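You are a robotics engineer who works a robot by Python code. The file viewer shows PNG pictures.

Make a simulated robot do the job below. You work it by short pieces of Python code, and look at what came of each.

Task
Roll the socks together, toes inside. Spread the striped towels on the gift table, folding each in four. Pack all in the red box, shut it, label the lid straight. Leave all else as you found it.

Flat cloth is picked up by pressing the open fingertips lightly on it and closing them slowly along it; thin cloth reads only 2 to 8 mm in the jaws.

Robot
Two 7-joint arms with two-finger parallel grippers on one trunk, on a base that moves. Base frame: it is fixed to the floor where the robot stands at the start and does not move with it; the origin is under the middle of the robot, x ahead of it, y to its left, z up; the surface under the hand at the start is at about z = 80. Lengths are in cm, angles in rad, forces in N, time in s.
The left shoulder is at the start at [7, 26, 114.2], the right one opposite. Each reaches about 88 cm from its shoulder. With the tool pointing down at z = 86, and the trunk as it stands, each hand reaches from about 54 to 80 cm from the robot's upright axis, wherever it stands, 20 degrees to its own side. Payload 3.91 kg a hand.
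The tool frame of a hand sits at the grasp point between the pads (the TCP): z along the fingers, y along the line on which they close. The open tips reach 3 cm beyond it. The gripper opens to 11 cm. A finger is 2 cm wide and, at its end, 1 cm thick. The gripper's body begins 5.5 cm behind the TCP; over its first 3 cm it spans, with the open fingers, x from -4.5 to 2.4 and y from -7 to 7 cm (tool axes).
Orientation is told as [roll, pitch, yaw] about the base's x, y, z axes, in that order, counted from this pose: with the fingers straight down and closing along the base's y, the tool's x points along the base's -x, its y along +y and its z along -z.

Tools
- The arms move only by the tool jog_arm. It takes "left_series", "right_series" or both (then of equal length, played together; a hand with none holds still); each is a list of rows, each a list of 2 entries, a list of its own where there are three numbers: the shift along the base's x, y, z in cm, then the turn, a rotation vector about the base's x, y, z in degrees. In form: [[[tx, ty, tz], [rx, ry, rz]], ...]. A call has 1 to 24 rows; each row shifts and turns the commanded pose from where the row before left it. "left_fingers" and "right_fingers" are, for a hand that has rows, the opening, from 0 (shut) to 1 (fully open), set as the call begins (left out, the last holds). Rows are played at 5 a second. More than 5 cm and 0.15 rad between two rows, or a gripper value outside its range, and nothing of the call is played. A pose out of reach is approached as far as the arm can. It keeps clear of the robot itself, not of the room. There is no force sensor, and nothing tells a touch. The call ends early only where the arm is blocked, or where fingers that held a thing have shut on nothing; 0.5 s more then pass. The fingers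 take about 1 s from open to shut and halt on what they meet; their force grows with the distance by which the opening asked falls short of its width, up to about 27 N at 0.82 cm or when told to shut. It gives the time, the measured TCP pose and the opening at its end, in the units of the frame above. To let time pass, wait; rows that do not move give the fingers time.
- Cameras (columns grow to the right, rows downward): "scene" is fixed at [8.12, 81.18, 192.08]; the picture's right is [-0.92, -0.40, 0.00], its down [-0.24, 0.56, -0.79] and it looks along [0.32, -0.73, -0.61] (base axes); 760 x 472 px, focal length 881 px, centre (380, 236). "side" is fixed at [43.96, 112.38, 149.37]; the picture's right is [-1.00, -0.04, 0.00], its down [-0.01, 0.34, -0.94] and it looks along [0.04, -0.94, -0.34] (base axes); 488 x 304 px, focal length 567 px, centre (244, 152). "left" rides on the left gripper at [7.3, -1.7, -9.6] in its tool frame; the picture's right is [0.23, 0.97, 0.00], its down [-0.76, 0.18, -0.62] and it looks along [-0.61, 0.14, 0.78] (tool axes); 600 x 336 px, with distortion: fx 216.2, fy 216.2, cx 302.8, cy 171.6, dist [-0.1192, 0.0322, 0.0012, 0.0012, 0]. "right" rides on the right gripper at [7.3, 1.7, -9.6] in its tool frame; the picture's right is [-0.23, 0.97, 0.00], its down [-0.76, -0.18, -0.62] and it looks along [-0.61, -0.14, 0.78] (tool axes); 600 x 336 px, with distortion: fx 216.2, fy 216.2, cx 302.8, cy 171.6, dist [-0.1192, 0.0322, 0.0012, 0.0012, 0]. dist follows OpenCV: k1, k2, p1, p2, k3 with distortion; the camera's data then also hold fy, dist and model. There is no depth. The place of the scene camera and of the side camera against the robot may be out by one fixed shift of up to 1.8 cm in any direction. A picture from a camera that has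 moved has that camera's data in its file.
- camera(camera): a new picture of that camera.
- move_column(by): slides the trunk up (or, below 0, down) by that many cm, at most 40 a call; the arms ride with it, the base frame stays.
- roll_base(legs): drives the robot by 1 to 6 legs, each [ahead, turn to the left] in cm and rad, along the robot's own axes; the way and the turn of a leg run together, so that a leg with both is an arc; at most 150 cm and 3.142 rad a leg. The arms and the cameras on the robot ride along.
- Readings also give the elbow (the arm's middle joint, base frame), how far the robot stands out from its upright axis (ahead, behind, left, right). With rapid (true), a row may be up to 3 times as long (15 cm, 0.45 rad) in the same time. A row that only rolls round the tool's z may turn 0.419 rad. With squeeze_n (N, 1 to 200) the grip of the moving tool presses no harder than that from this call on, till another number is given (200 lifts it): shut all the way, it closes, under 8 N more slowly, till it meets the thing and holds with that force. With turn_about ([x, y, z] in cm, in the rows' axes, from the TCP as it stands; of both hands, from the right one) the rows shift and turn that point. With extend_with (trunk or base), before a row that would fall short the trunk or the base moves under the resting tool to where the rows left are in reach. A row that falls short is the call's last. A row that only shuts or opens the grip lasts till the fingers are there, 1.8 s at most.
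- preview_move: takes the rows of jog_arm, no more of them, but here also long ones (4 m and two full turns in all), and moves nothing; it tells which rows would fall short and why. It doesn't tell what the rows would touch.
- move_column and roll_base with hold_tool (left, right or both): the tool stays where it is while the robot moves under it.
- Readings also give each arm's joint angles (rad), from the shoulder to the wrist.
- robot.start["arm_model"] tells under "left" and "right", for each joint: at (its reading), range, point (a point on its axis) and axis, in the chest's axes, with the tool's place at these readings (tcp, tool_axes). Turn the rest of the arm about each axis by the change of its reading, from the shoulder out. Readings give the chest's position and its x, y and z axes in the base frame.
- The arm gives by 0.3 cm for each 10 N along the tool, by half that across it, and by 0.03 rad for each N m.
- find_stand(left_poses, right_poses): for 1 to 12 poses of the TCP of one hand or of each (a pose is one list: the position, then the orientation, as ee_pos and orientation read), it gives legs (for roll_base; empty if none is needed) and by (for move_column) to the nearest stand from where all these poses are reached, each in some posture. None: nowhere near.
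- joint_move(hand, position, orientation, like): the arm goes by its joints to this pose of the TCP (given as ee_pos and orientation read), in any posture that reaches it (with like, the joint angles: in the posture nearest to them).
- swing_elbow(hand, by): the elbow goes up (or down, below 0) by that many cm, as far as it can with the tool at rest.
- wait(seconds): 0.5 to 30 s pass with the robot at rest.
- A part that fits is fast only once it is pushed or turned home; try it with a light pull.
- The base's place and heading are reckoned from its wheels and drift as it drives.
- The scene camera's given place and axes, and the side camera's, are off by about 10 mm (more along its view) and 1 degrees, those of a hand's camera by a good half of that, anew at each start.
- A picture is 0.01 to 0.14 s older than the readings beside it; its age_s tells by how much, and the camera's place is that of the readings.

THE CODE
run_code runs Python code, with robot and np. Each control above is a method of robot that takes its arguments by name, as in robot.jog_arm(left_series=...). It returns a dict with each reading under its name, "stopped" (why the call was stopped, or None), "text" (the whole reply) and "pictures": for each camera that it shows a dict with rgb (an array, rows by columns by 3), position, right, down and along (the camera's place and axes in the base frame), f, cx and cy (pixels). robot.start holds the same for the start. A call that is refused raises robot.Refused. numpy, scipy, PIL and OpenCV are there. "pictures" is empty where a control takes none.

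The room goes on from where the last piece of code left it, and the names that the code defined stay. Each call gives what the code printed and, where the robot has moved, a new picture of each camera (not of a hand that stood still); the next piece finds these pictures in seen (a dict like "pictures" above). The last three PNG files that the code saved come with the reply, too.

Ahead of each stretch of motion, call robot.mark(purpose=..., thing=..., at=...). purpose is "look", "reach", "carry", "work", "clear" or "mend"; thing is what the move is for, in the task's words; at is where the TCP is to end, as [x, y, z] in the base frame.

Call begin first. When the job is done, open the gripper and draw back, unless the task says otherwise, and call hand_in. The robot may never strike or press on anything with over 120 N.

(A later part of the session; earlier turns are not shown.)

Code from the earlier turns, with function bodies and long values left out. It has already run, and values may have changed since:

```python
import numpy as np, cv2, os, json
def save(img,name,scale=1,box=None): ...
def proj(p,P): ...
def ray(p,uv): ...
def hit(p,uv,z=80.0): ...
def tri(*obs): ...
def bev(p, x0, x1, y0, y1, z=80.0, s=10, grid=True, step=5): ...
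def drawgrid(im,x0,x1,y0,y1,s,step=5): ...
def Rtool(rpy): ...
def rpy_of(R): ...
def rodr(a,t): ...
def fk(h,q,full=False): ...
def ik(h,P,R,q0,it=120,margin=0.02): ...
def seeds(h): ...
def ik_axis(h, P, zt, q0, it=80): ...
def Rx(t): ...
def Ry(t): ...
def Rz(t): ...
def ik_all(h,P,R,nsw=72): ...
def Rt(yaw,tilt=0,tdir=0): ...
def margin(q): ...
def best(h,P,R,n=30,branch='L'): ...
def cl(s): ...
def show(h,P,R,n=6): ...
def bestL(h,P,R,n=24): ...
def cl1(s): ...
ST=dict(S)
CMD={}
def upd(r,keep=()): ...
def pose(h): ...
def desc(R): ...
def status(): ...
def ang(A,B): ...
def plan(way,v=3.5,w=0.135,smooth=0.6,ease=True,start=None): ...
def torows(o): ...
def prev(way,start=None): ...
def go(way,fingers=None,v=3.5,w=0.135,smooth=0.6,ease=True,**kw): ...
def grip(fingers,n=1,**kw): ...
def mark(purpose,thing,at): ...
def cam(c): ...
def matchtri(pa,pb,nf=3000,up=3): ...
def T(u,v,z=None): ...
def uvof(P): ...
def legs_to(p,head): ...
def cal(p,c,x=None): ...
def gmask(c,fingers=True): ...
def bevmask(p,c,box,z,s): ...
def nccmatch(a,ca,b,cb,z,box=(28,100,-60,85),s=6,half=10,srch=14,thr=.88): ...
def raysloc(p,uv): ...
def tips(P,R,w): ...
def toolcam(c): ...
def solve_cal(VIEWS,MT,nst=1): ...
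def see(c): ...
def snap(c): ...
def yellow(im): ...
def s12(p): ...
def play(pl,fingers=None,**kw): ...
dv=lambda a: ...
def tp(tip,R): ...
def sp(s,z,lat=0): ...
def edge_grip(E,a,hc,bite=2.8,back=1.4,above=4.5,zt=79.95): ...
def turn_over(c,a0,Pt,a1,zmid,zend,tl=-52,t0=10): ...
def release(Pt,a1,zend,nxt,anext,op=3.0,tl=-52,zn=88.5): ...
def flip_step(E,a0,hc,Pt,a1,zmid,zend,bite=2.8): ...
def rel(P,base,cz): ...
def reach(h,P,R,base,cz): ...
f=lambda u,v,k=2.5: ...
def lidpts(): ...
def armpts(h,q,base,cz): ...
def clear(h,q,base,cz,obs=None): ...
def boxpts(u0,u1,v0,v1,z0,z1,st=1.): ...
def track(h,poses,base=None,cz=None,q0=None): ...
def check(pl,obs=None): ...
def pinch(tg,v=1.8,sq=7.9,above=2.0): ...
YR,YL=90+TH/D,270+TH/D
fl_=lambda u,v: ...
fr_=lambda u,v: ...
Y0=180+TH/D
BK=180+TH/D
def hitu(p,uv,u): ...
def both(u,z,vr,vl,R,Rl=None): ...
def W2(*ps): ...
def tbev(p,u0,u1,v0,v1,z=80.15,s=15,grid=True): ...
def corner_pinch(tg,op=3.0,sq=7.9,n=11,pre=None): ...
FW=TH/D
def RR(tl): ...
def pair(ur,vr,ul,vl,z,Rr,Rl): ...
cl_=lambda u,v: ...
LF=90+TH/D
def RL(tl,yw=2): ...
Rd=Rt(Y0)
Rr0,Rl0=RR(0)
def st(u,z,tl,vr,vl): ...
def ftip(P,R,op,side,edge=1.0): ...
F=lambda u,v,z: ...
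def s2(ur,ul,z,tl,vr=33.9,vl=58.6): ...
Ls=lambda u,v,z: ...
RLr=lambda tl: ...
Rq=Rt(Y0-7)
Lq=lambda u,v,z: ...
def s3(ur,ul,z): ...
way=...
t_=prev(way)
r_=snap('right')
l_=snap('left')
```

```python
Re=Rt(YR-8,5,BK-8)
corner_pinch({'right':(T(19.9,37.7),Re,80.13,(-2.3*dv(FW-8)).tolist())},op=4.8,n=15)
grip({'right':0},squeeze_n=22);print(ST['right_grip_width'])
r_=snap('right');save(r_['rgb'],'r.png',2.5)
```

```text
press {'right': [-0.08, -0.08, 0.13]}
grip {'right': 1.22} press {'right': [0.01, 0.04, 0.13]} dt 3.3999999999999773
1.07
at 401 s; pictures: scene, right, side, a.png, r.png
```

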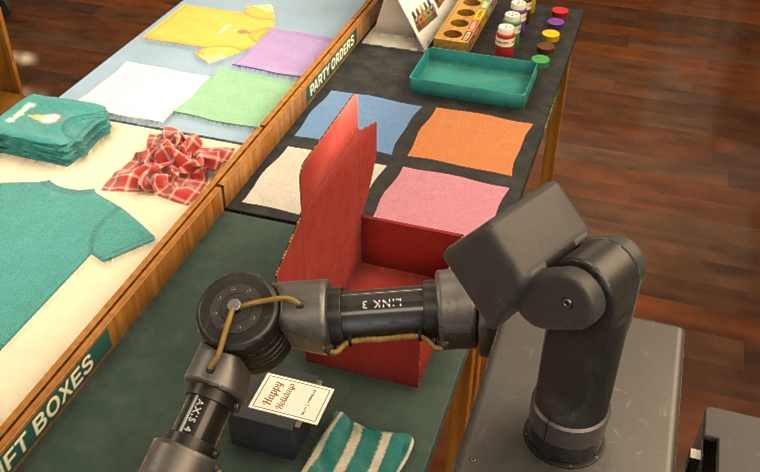

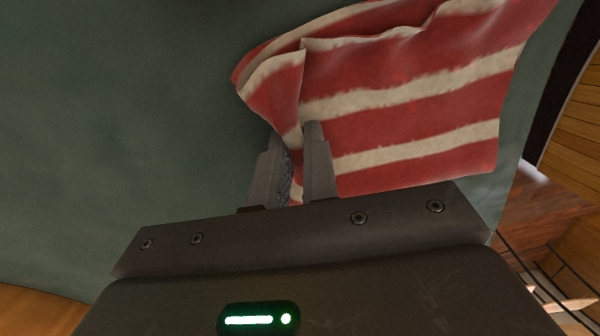

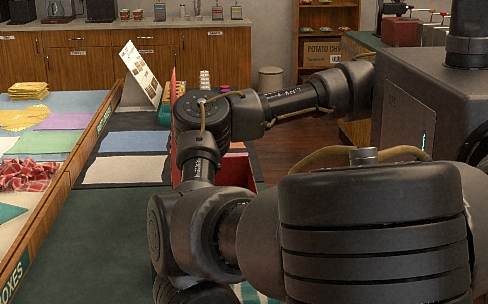

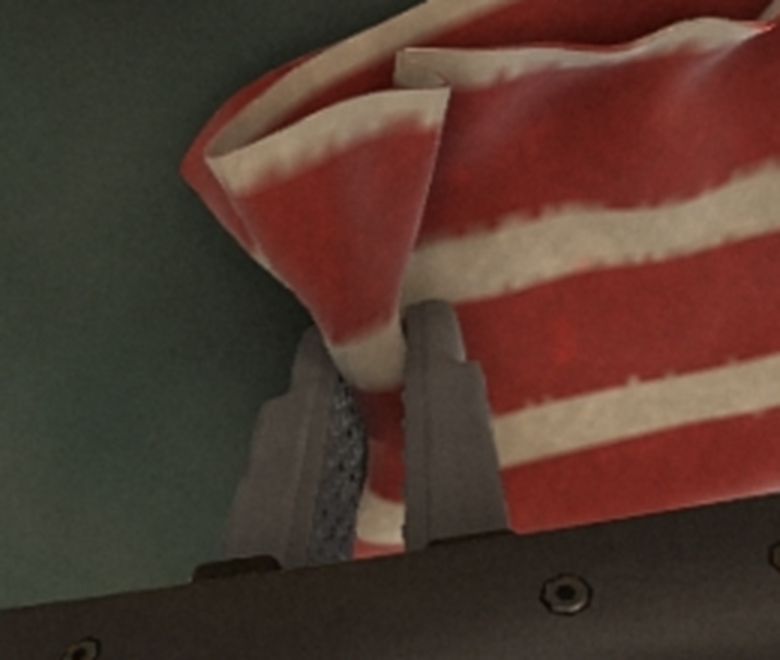

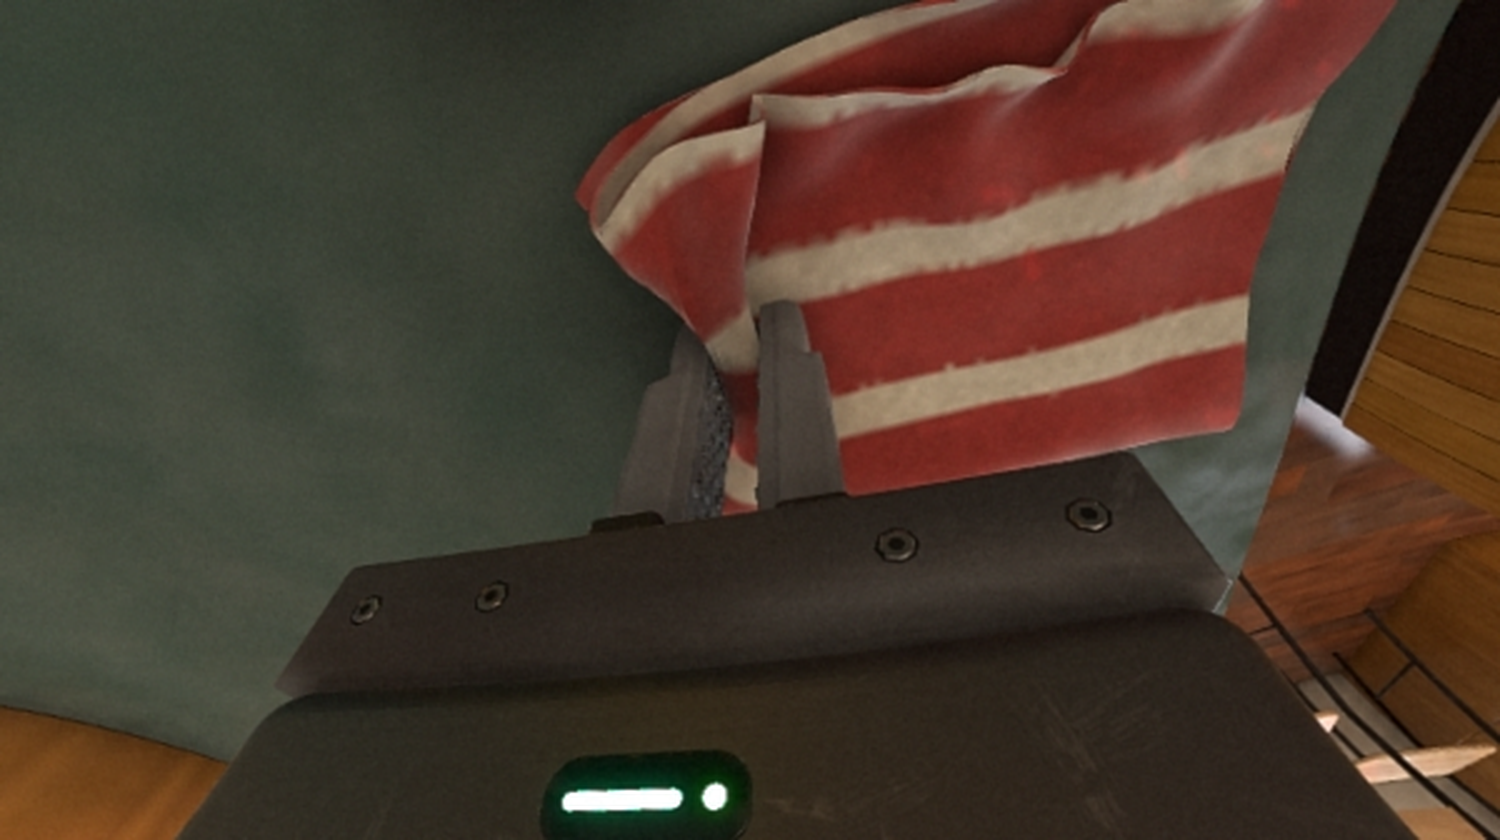

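```python
mark('mend','red striped towel',T(11,38.5,102))
way={'right':[tp(T(17.3,38,83),Rt(YR-7,2,BK)),tp(T(13,38.3,92),Rt(YR-3,3,FW)),tp(T(11,38.5,99),Rt(YR,8,FW))]}
t_=prev(way);assert 'every row' in t_
go(way,v=[2,3,3])
status()
r_=snap('right');l_=snap('left');save(r_['rgb'],'r.png',5,box=(200,20,460,220));save(l_['rgb'],'l.png',6,box=(380,100,600,300))
```

```text
preview: every row is in reach
t 402.8 stopped None base [8.76, 29.92, 0.11] chest [8.75, 30.01, 124.19]
  left [49.26, 66.52, 97.98] yaw/tilt/dir [-174.0, 0.3, -84.0] grip 10.99 q [1.95, 0.8, -2.13, 2.13, -1.19, 0.07, -0.3]
  right [43.7, 39.36, 102.04] yaw/tilt/dir [96.0, 7.8, 5.0] grip 0.38 q [1.98, -0.23, -1.8, 2.02, -1.19, 0.12, 2.24]
at 404 s; pictures: scene, right, side, r.png, l.png
```

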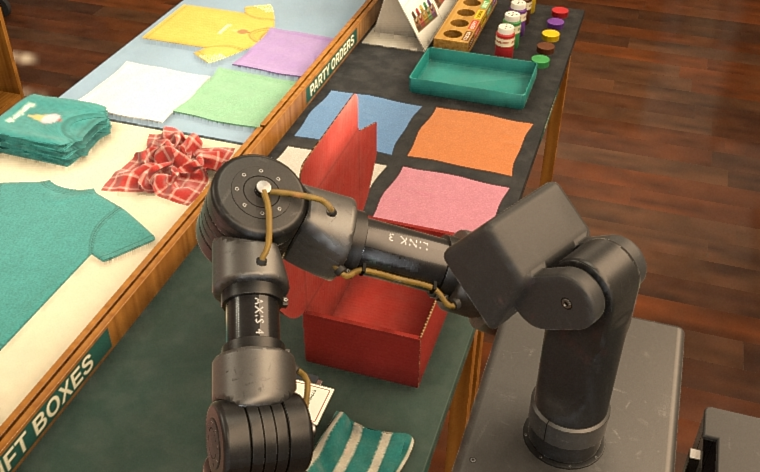

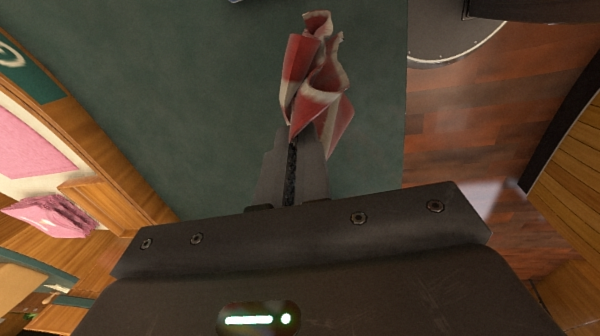

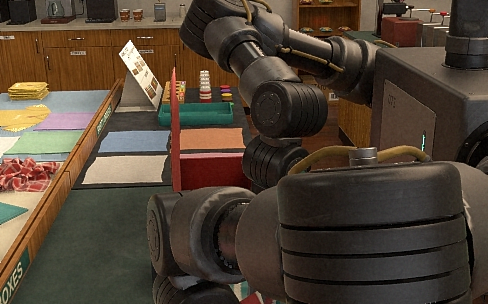

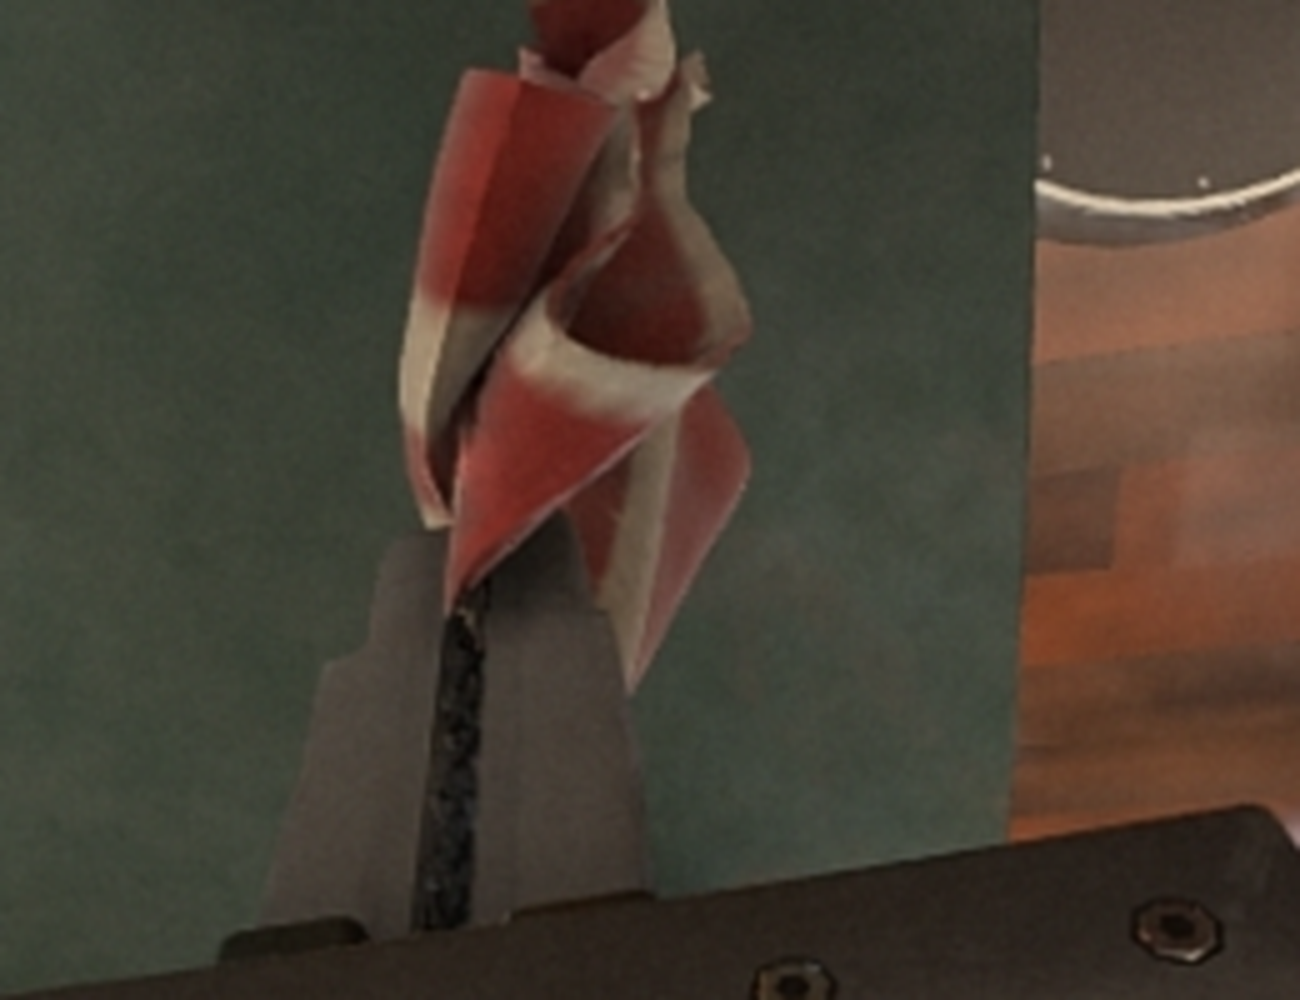

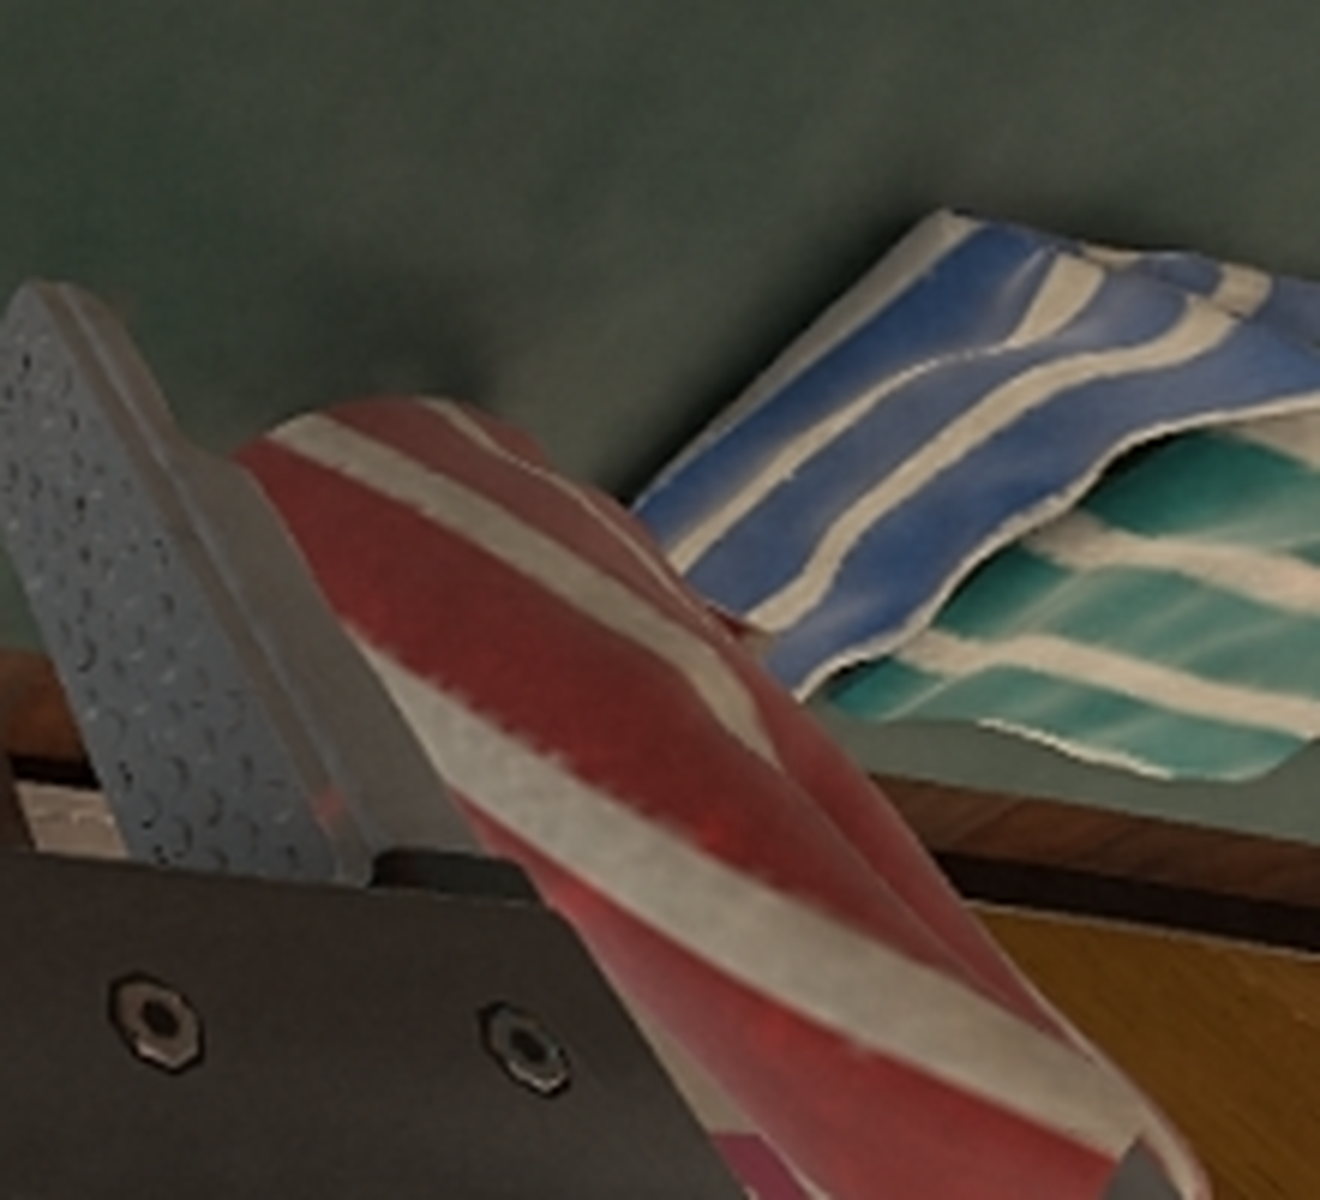

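```python
mark('mend','red striped towel',T(25,38.5,84.5))
way={'right':[tp(T(11.6,38.7,95),Rt(YR,5,FW)),tp(T(18,38.8,88.5),Rt(YR,0,FW)),tp(T(23.5,38.8,83.3),Rt(YR,6,BK)),tp(T(25.3,38.8,82.0),Rt(YR,10,BK))]}
t_=prev(way);assert 'every row' in t_
go(way,v=[2,2.2,2.2,1.5])
status()
r_=snap('right');l_=snap('left');save(r_['rgb'],'r.png',2.5);save(l_['rgb'],'l.png',6,box=(380,40,600,240))
save(np.hstack([tbev(l_,0,32,26,52,z=80.6,s=26),tbev(r_,0,32,26,52,z=80.6,s=26)]),'b.png')
```

```text
preview: every row is in reach
t 407.4 stopped None base [8.76, 29.92, 0.11] chest [8.73, 30.04, 124.24]
  left [49.25, 66.55, 97.97] yaw/tilt/dir [-174.0, 0.3, -84.0] grip 10.99 q [1.94, 0.8, -2.13, 2.13, -1.19, 0.07, -0.3]
  right [58.76, 41.33, 85.0] yaw/tilt/dir [95.8, 9.9, -174.0] grip 0.38 q [1.52, -0.3, -2.13, 0.97, -1.12, 0.43, 1.35]
at 408 s; pictures: scene, right, side, r.png, l.png, b.png
```

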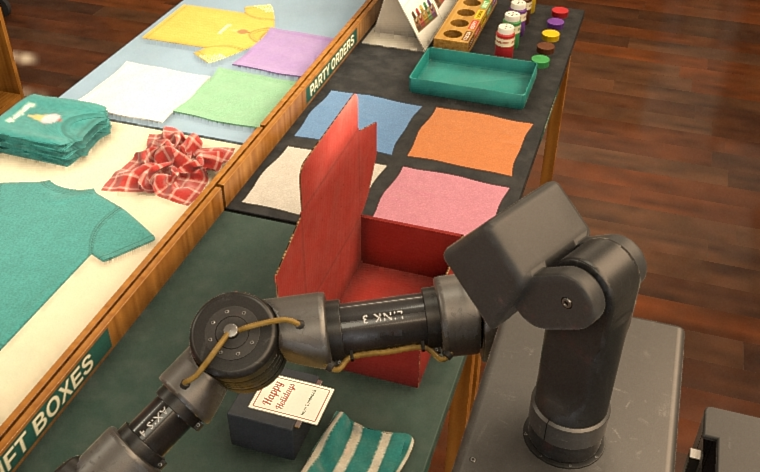

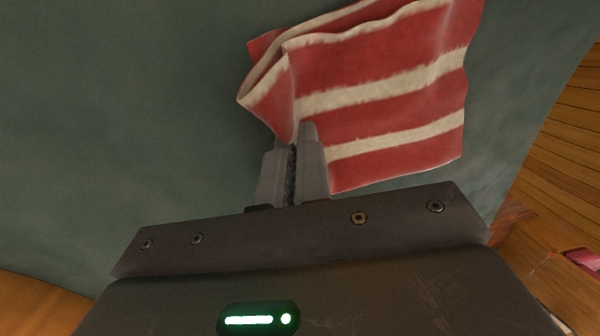

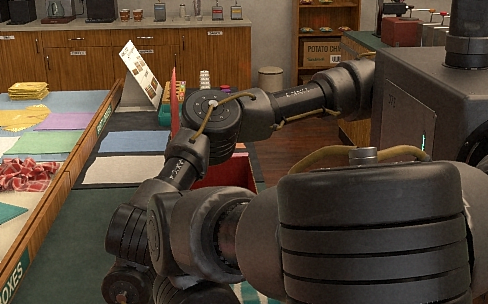

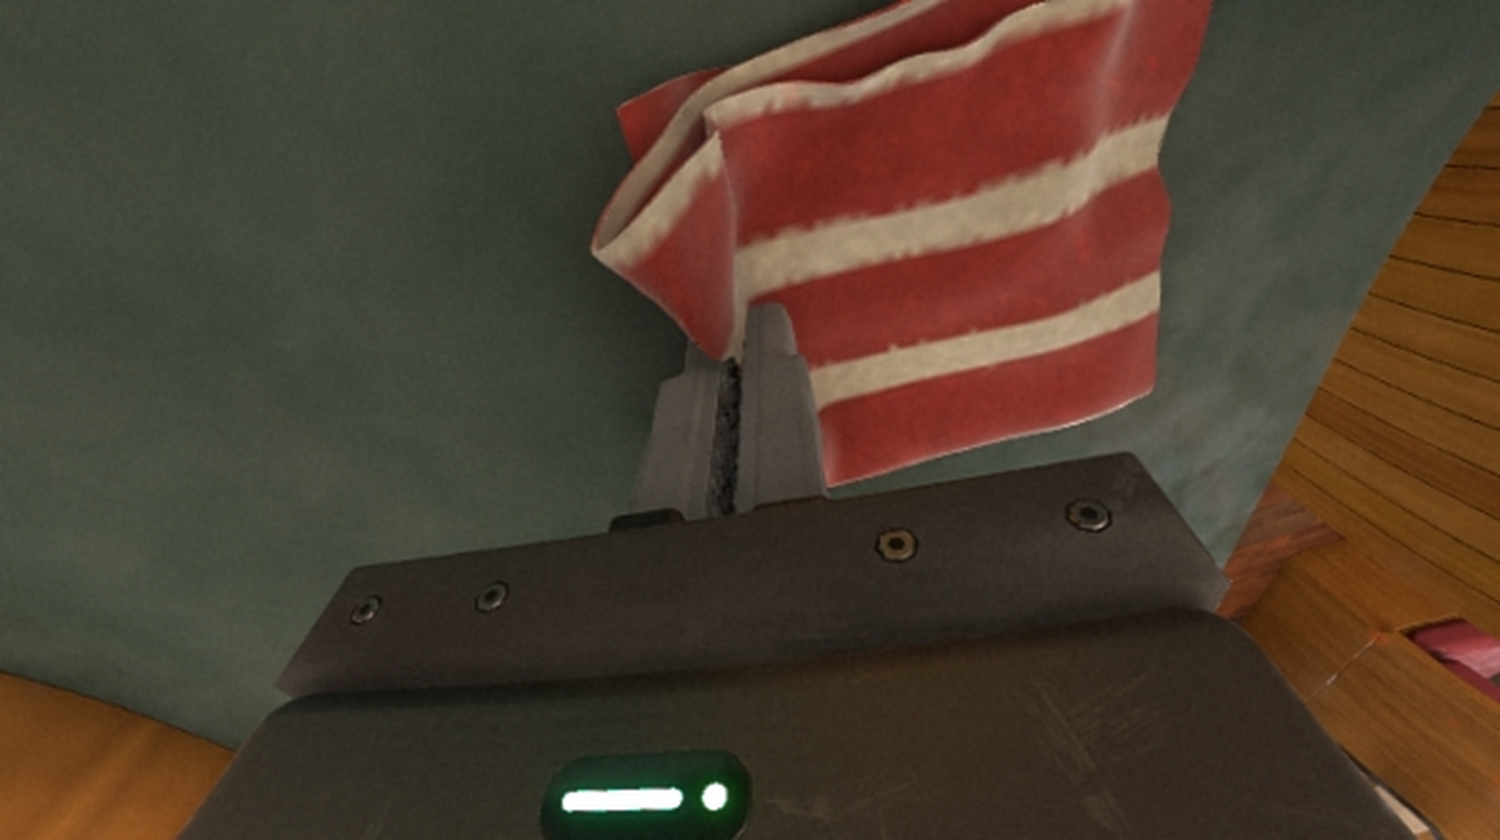

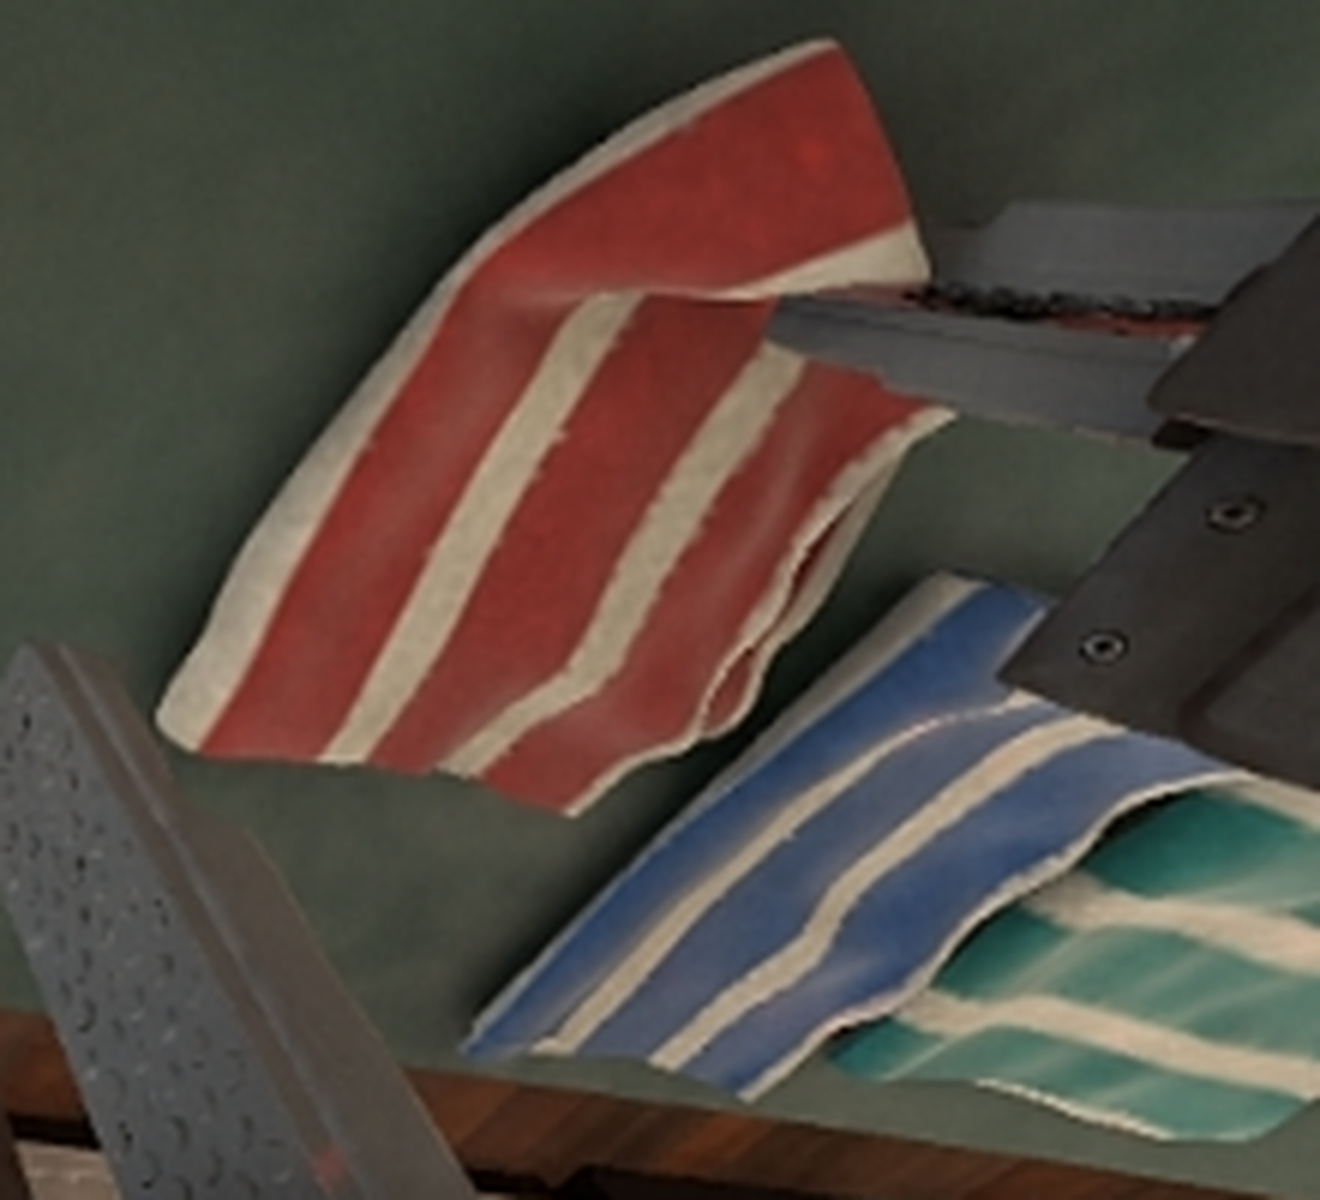

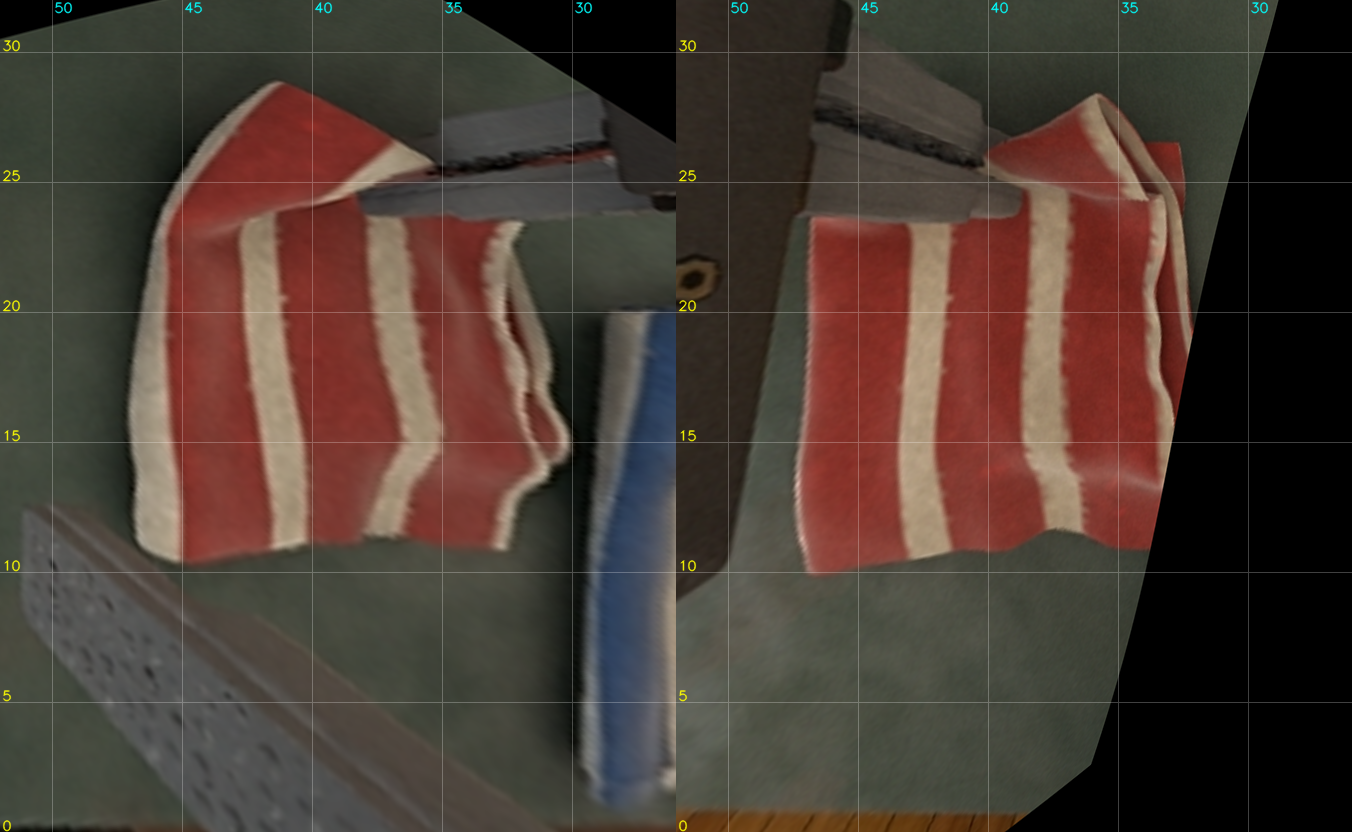

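```python
go({'right':[tp(T(25.2,38.8,81.5),Rt(YR,10,BK))]},v=.6,ease=False,smooth=.1)
go({'right':[tp(T(26.6,38.8,81.6),Rt(YR,4,BK)),tp(T(26.4,38.6,85),Rt(YR,0,BK))]},fingers={'right':3.0},v=[.7,1.8],ease=False,smooth=.1)
mark('look','red striped towel',T(13,28,88.5))
way={'right':[tp(T(19,33,87),Rt(YR+5,12,LF)),tp(T(16.5,29.5,86.3),Rt(YR+10,25,LF))]}
pl=plan(way,v=3);check(pl);t_=prev(way);assert 'every row' in t_
play(pl,{'right':8})
r_=snap('right');l_=snap('left');save(r_['rgb'],'r.png',4,box=(160,0,520,210));save(l_['rgb'],'l.png',6,box=(380,40,600,240))
save(np.hstack([tbev(l_,0,32,26,52,z=80.6,s=26),tbev(r_,0,32,26,52,z=80.6,s=26)]),'b.png');print(uvof(r_['position']))
```

```text
right rows 7 hand clearance 12.0 arm axis clearance 15.5 ik ok True
preview: every row is in reach
[15.35587322 17.43407768 95.2297585 ]
at 411 s; pictures: scene, right, side, r.png, l.png, b.png
```

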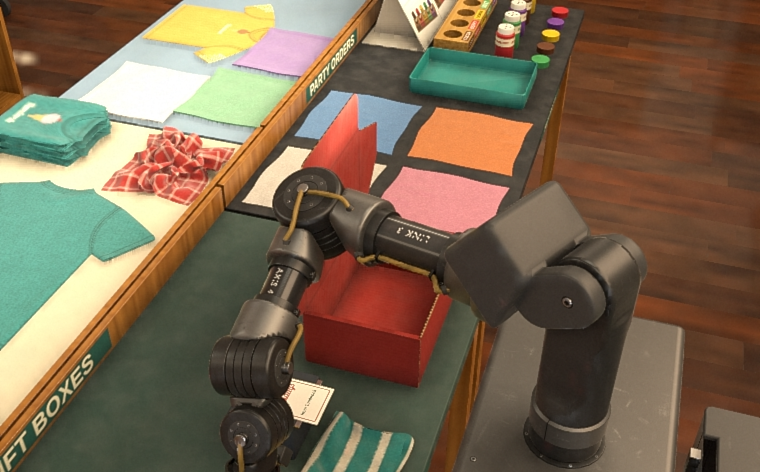

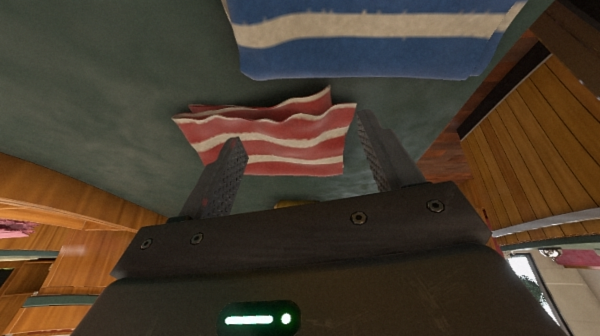

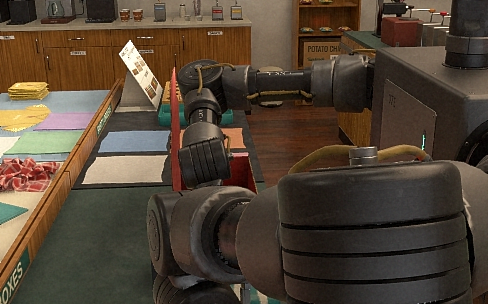

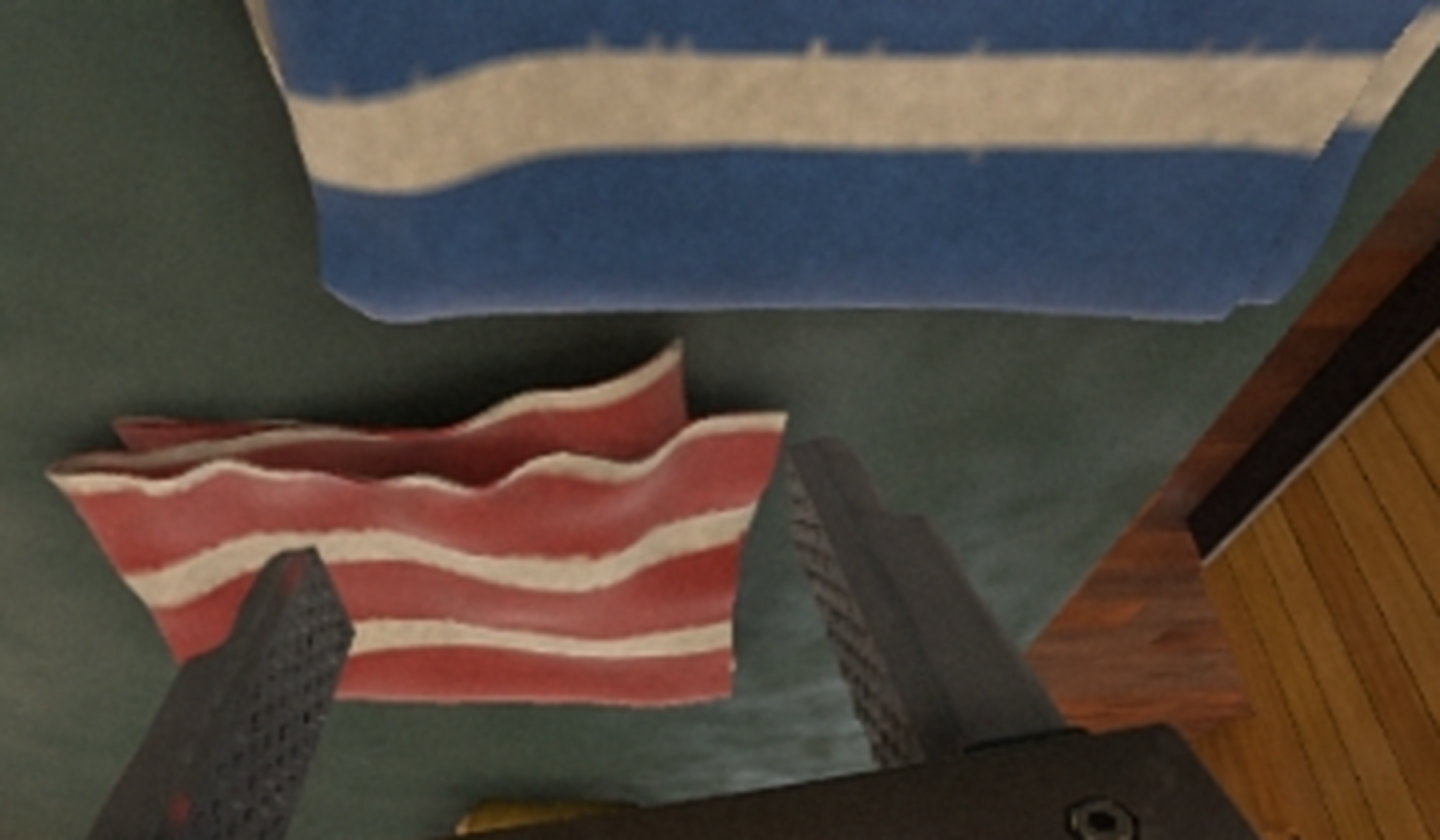

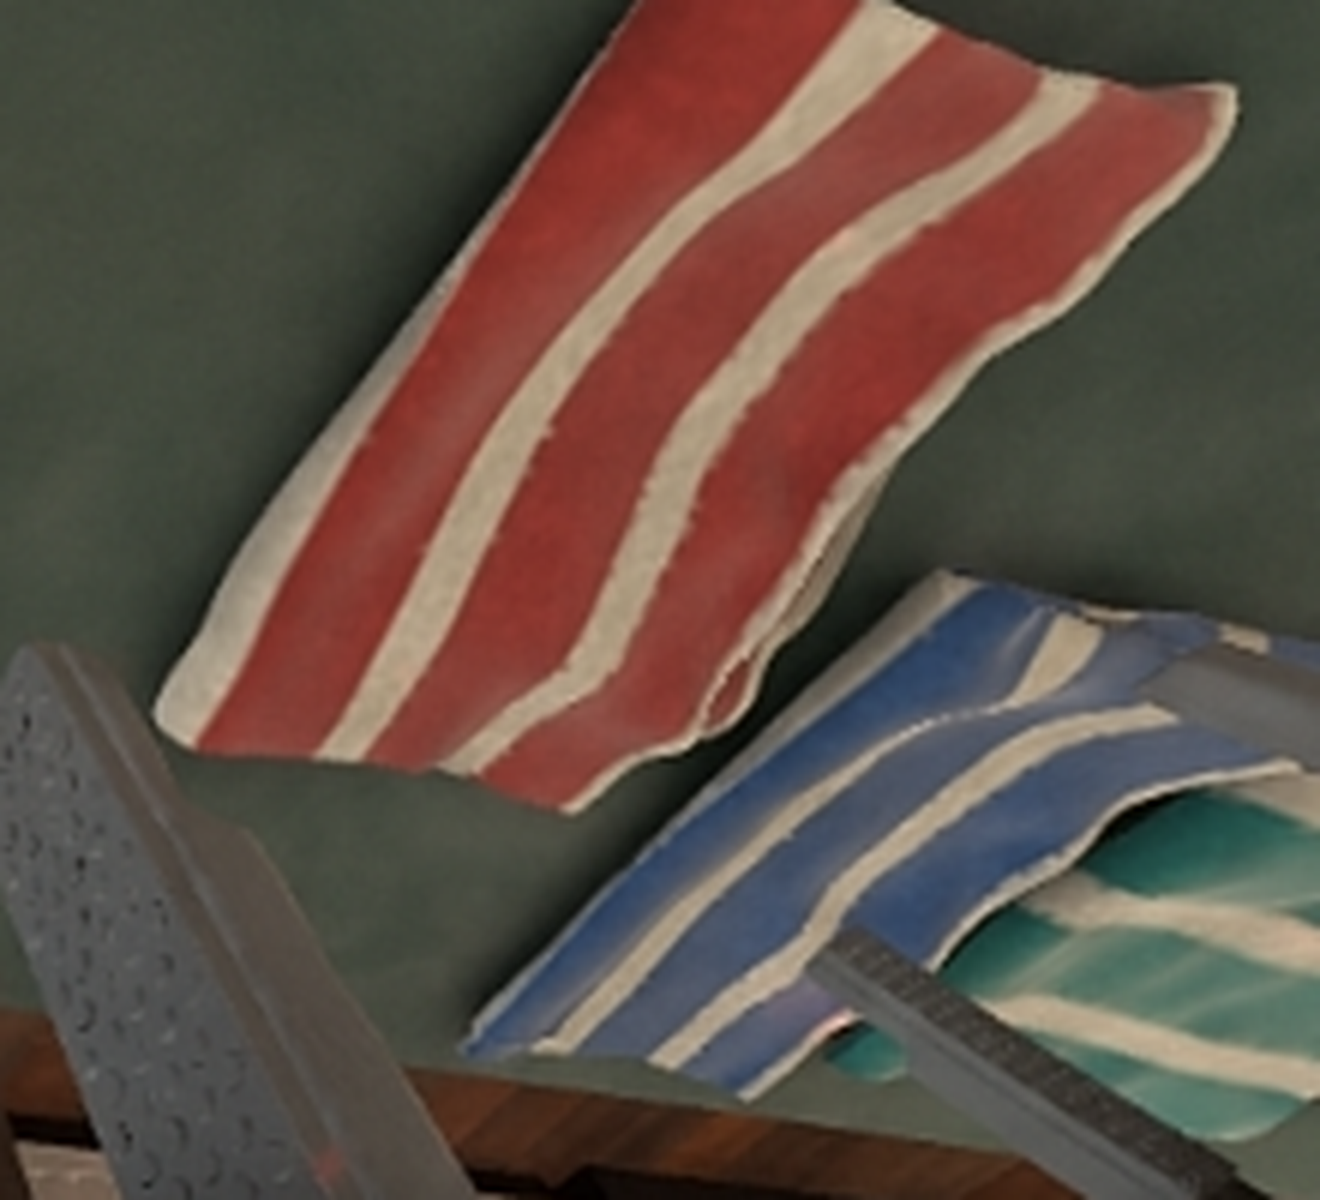

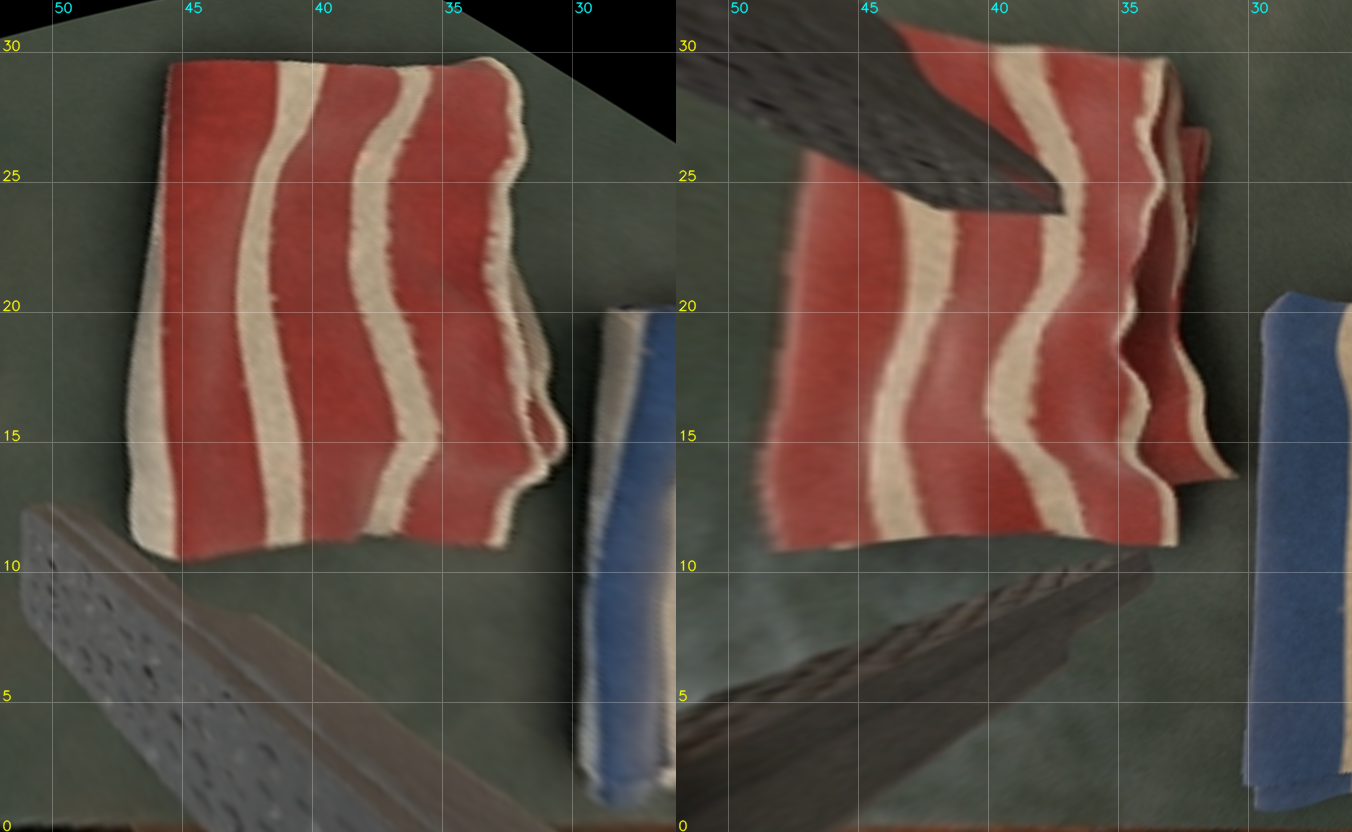

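```python
mark('mend','red striped towel',T(18,40.3,83.3))
Rp=lambda u,v,z:tp(T(u,v,z),Rd)
way={'right':[tp(T(21,36,87),Rt(150,8,LF)),Rp(23.6,39.2,84),Rp(23.6,39.2,80.25)]}
t_=prev({'right':way['right']+[Rp(18,40.3,80.25),Rp(2.5,40.3,80.25)]});assert 'every row' in t_
go(way,fingers={'right':6.8},v=[3,3,1.5],w=.148,smooth=.4)
print((pose('right')[0]-CMD['right'][0]).round(2))
go({'right':[Rp(18,40.3,80.25),Rp(2.5,40.3,80.25)]},v=1.8)
print((pose('right')[0]-CMD['right'][0]).round(2))
r1_=snap('right');l1_=snap('left')
go({'right':[Rp(19.5,40.3,80.25)]},v=1.6)
go({'right':[Rp(19.5,40.2,83),Rp(17,35,89)]},v=[1.8,3],fingers={'right':3.6},smooth=.3)
r_=snap('right');l_=snap('left');save(np.hstack([l1_['rgb'][100:300,330:600],r1_['rgb'][0:200,150:450]]),'a.png',2.5);save(r_['rgb'],'r.png',4,box=(100,0,460,210))
save(np.hstack([tbev(l_,-3,29,26,52,z=80.6,s=26),tbev(r_,-3,29,26,52,z=80.6,s=26)]),'b.png');print(uvof(r_['position']))
```

```text
preview: every row is in reach
[-0.07  0.02  0.15]
[-0.03  0.03  0.14]
[ 23.66716682  32.835869   102.18231004]
at 423 s; pictures: scene, right, side, a.png, r.png, b.png
```

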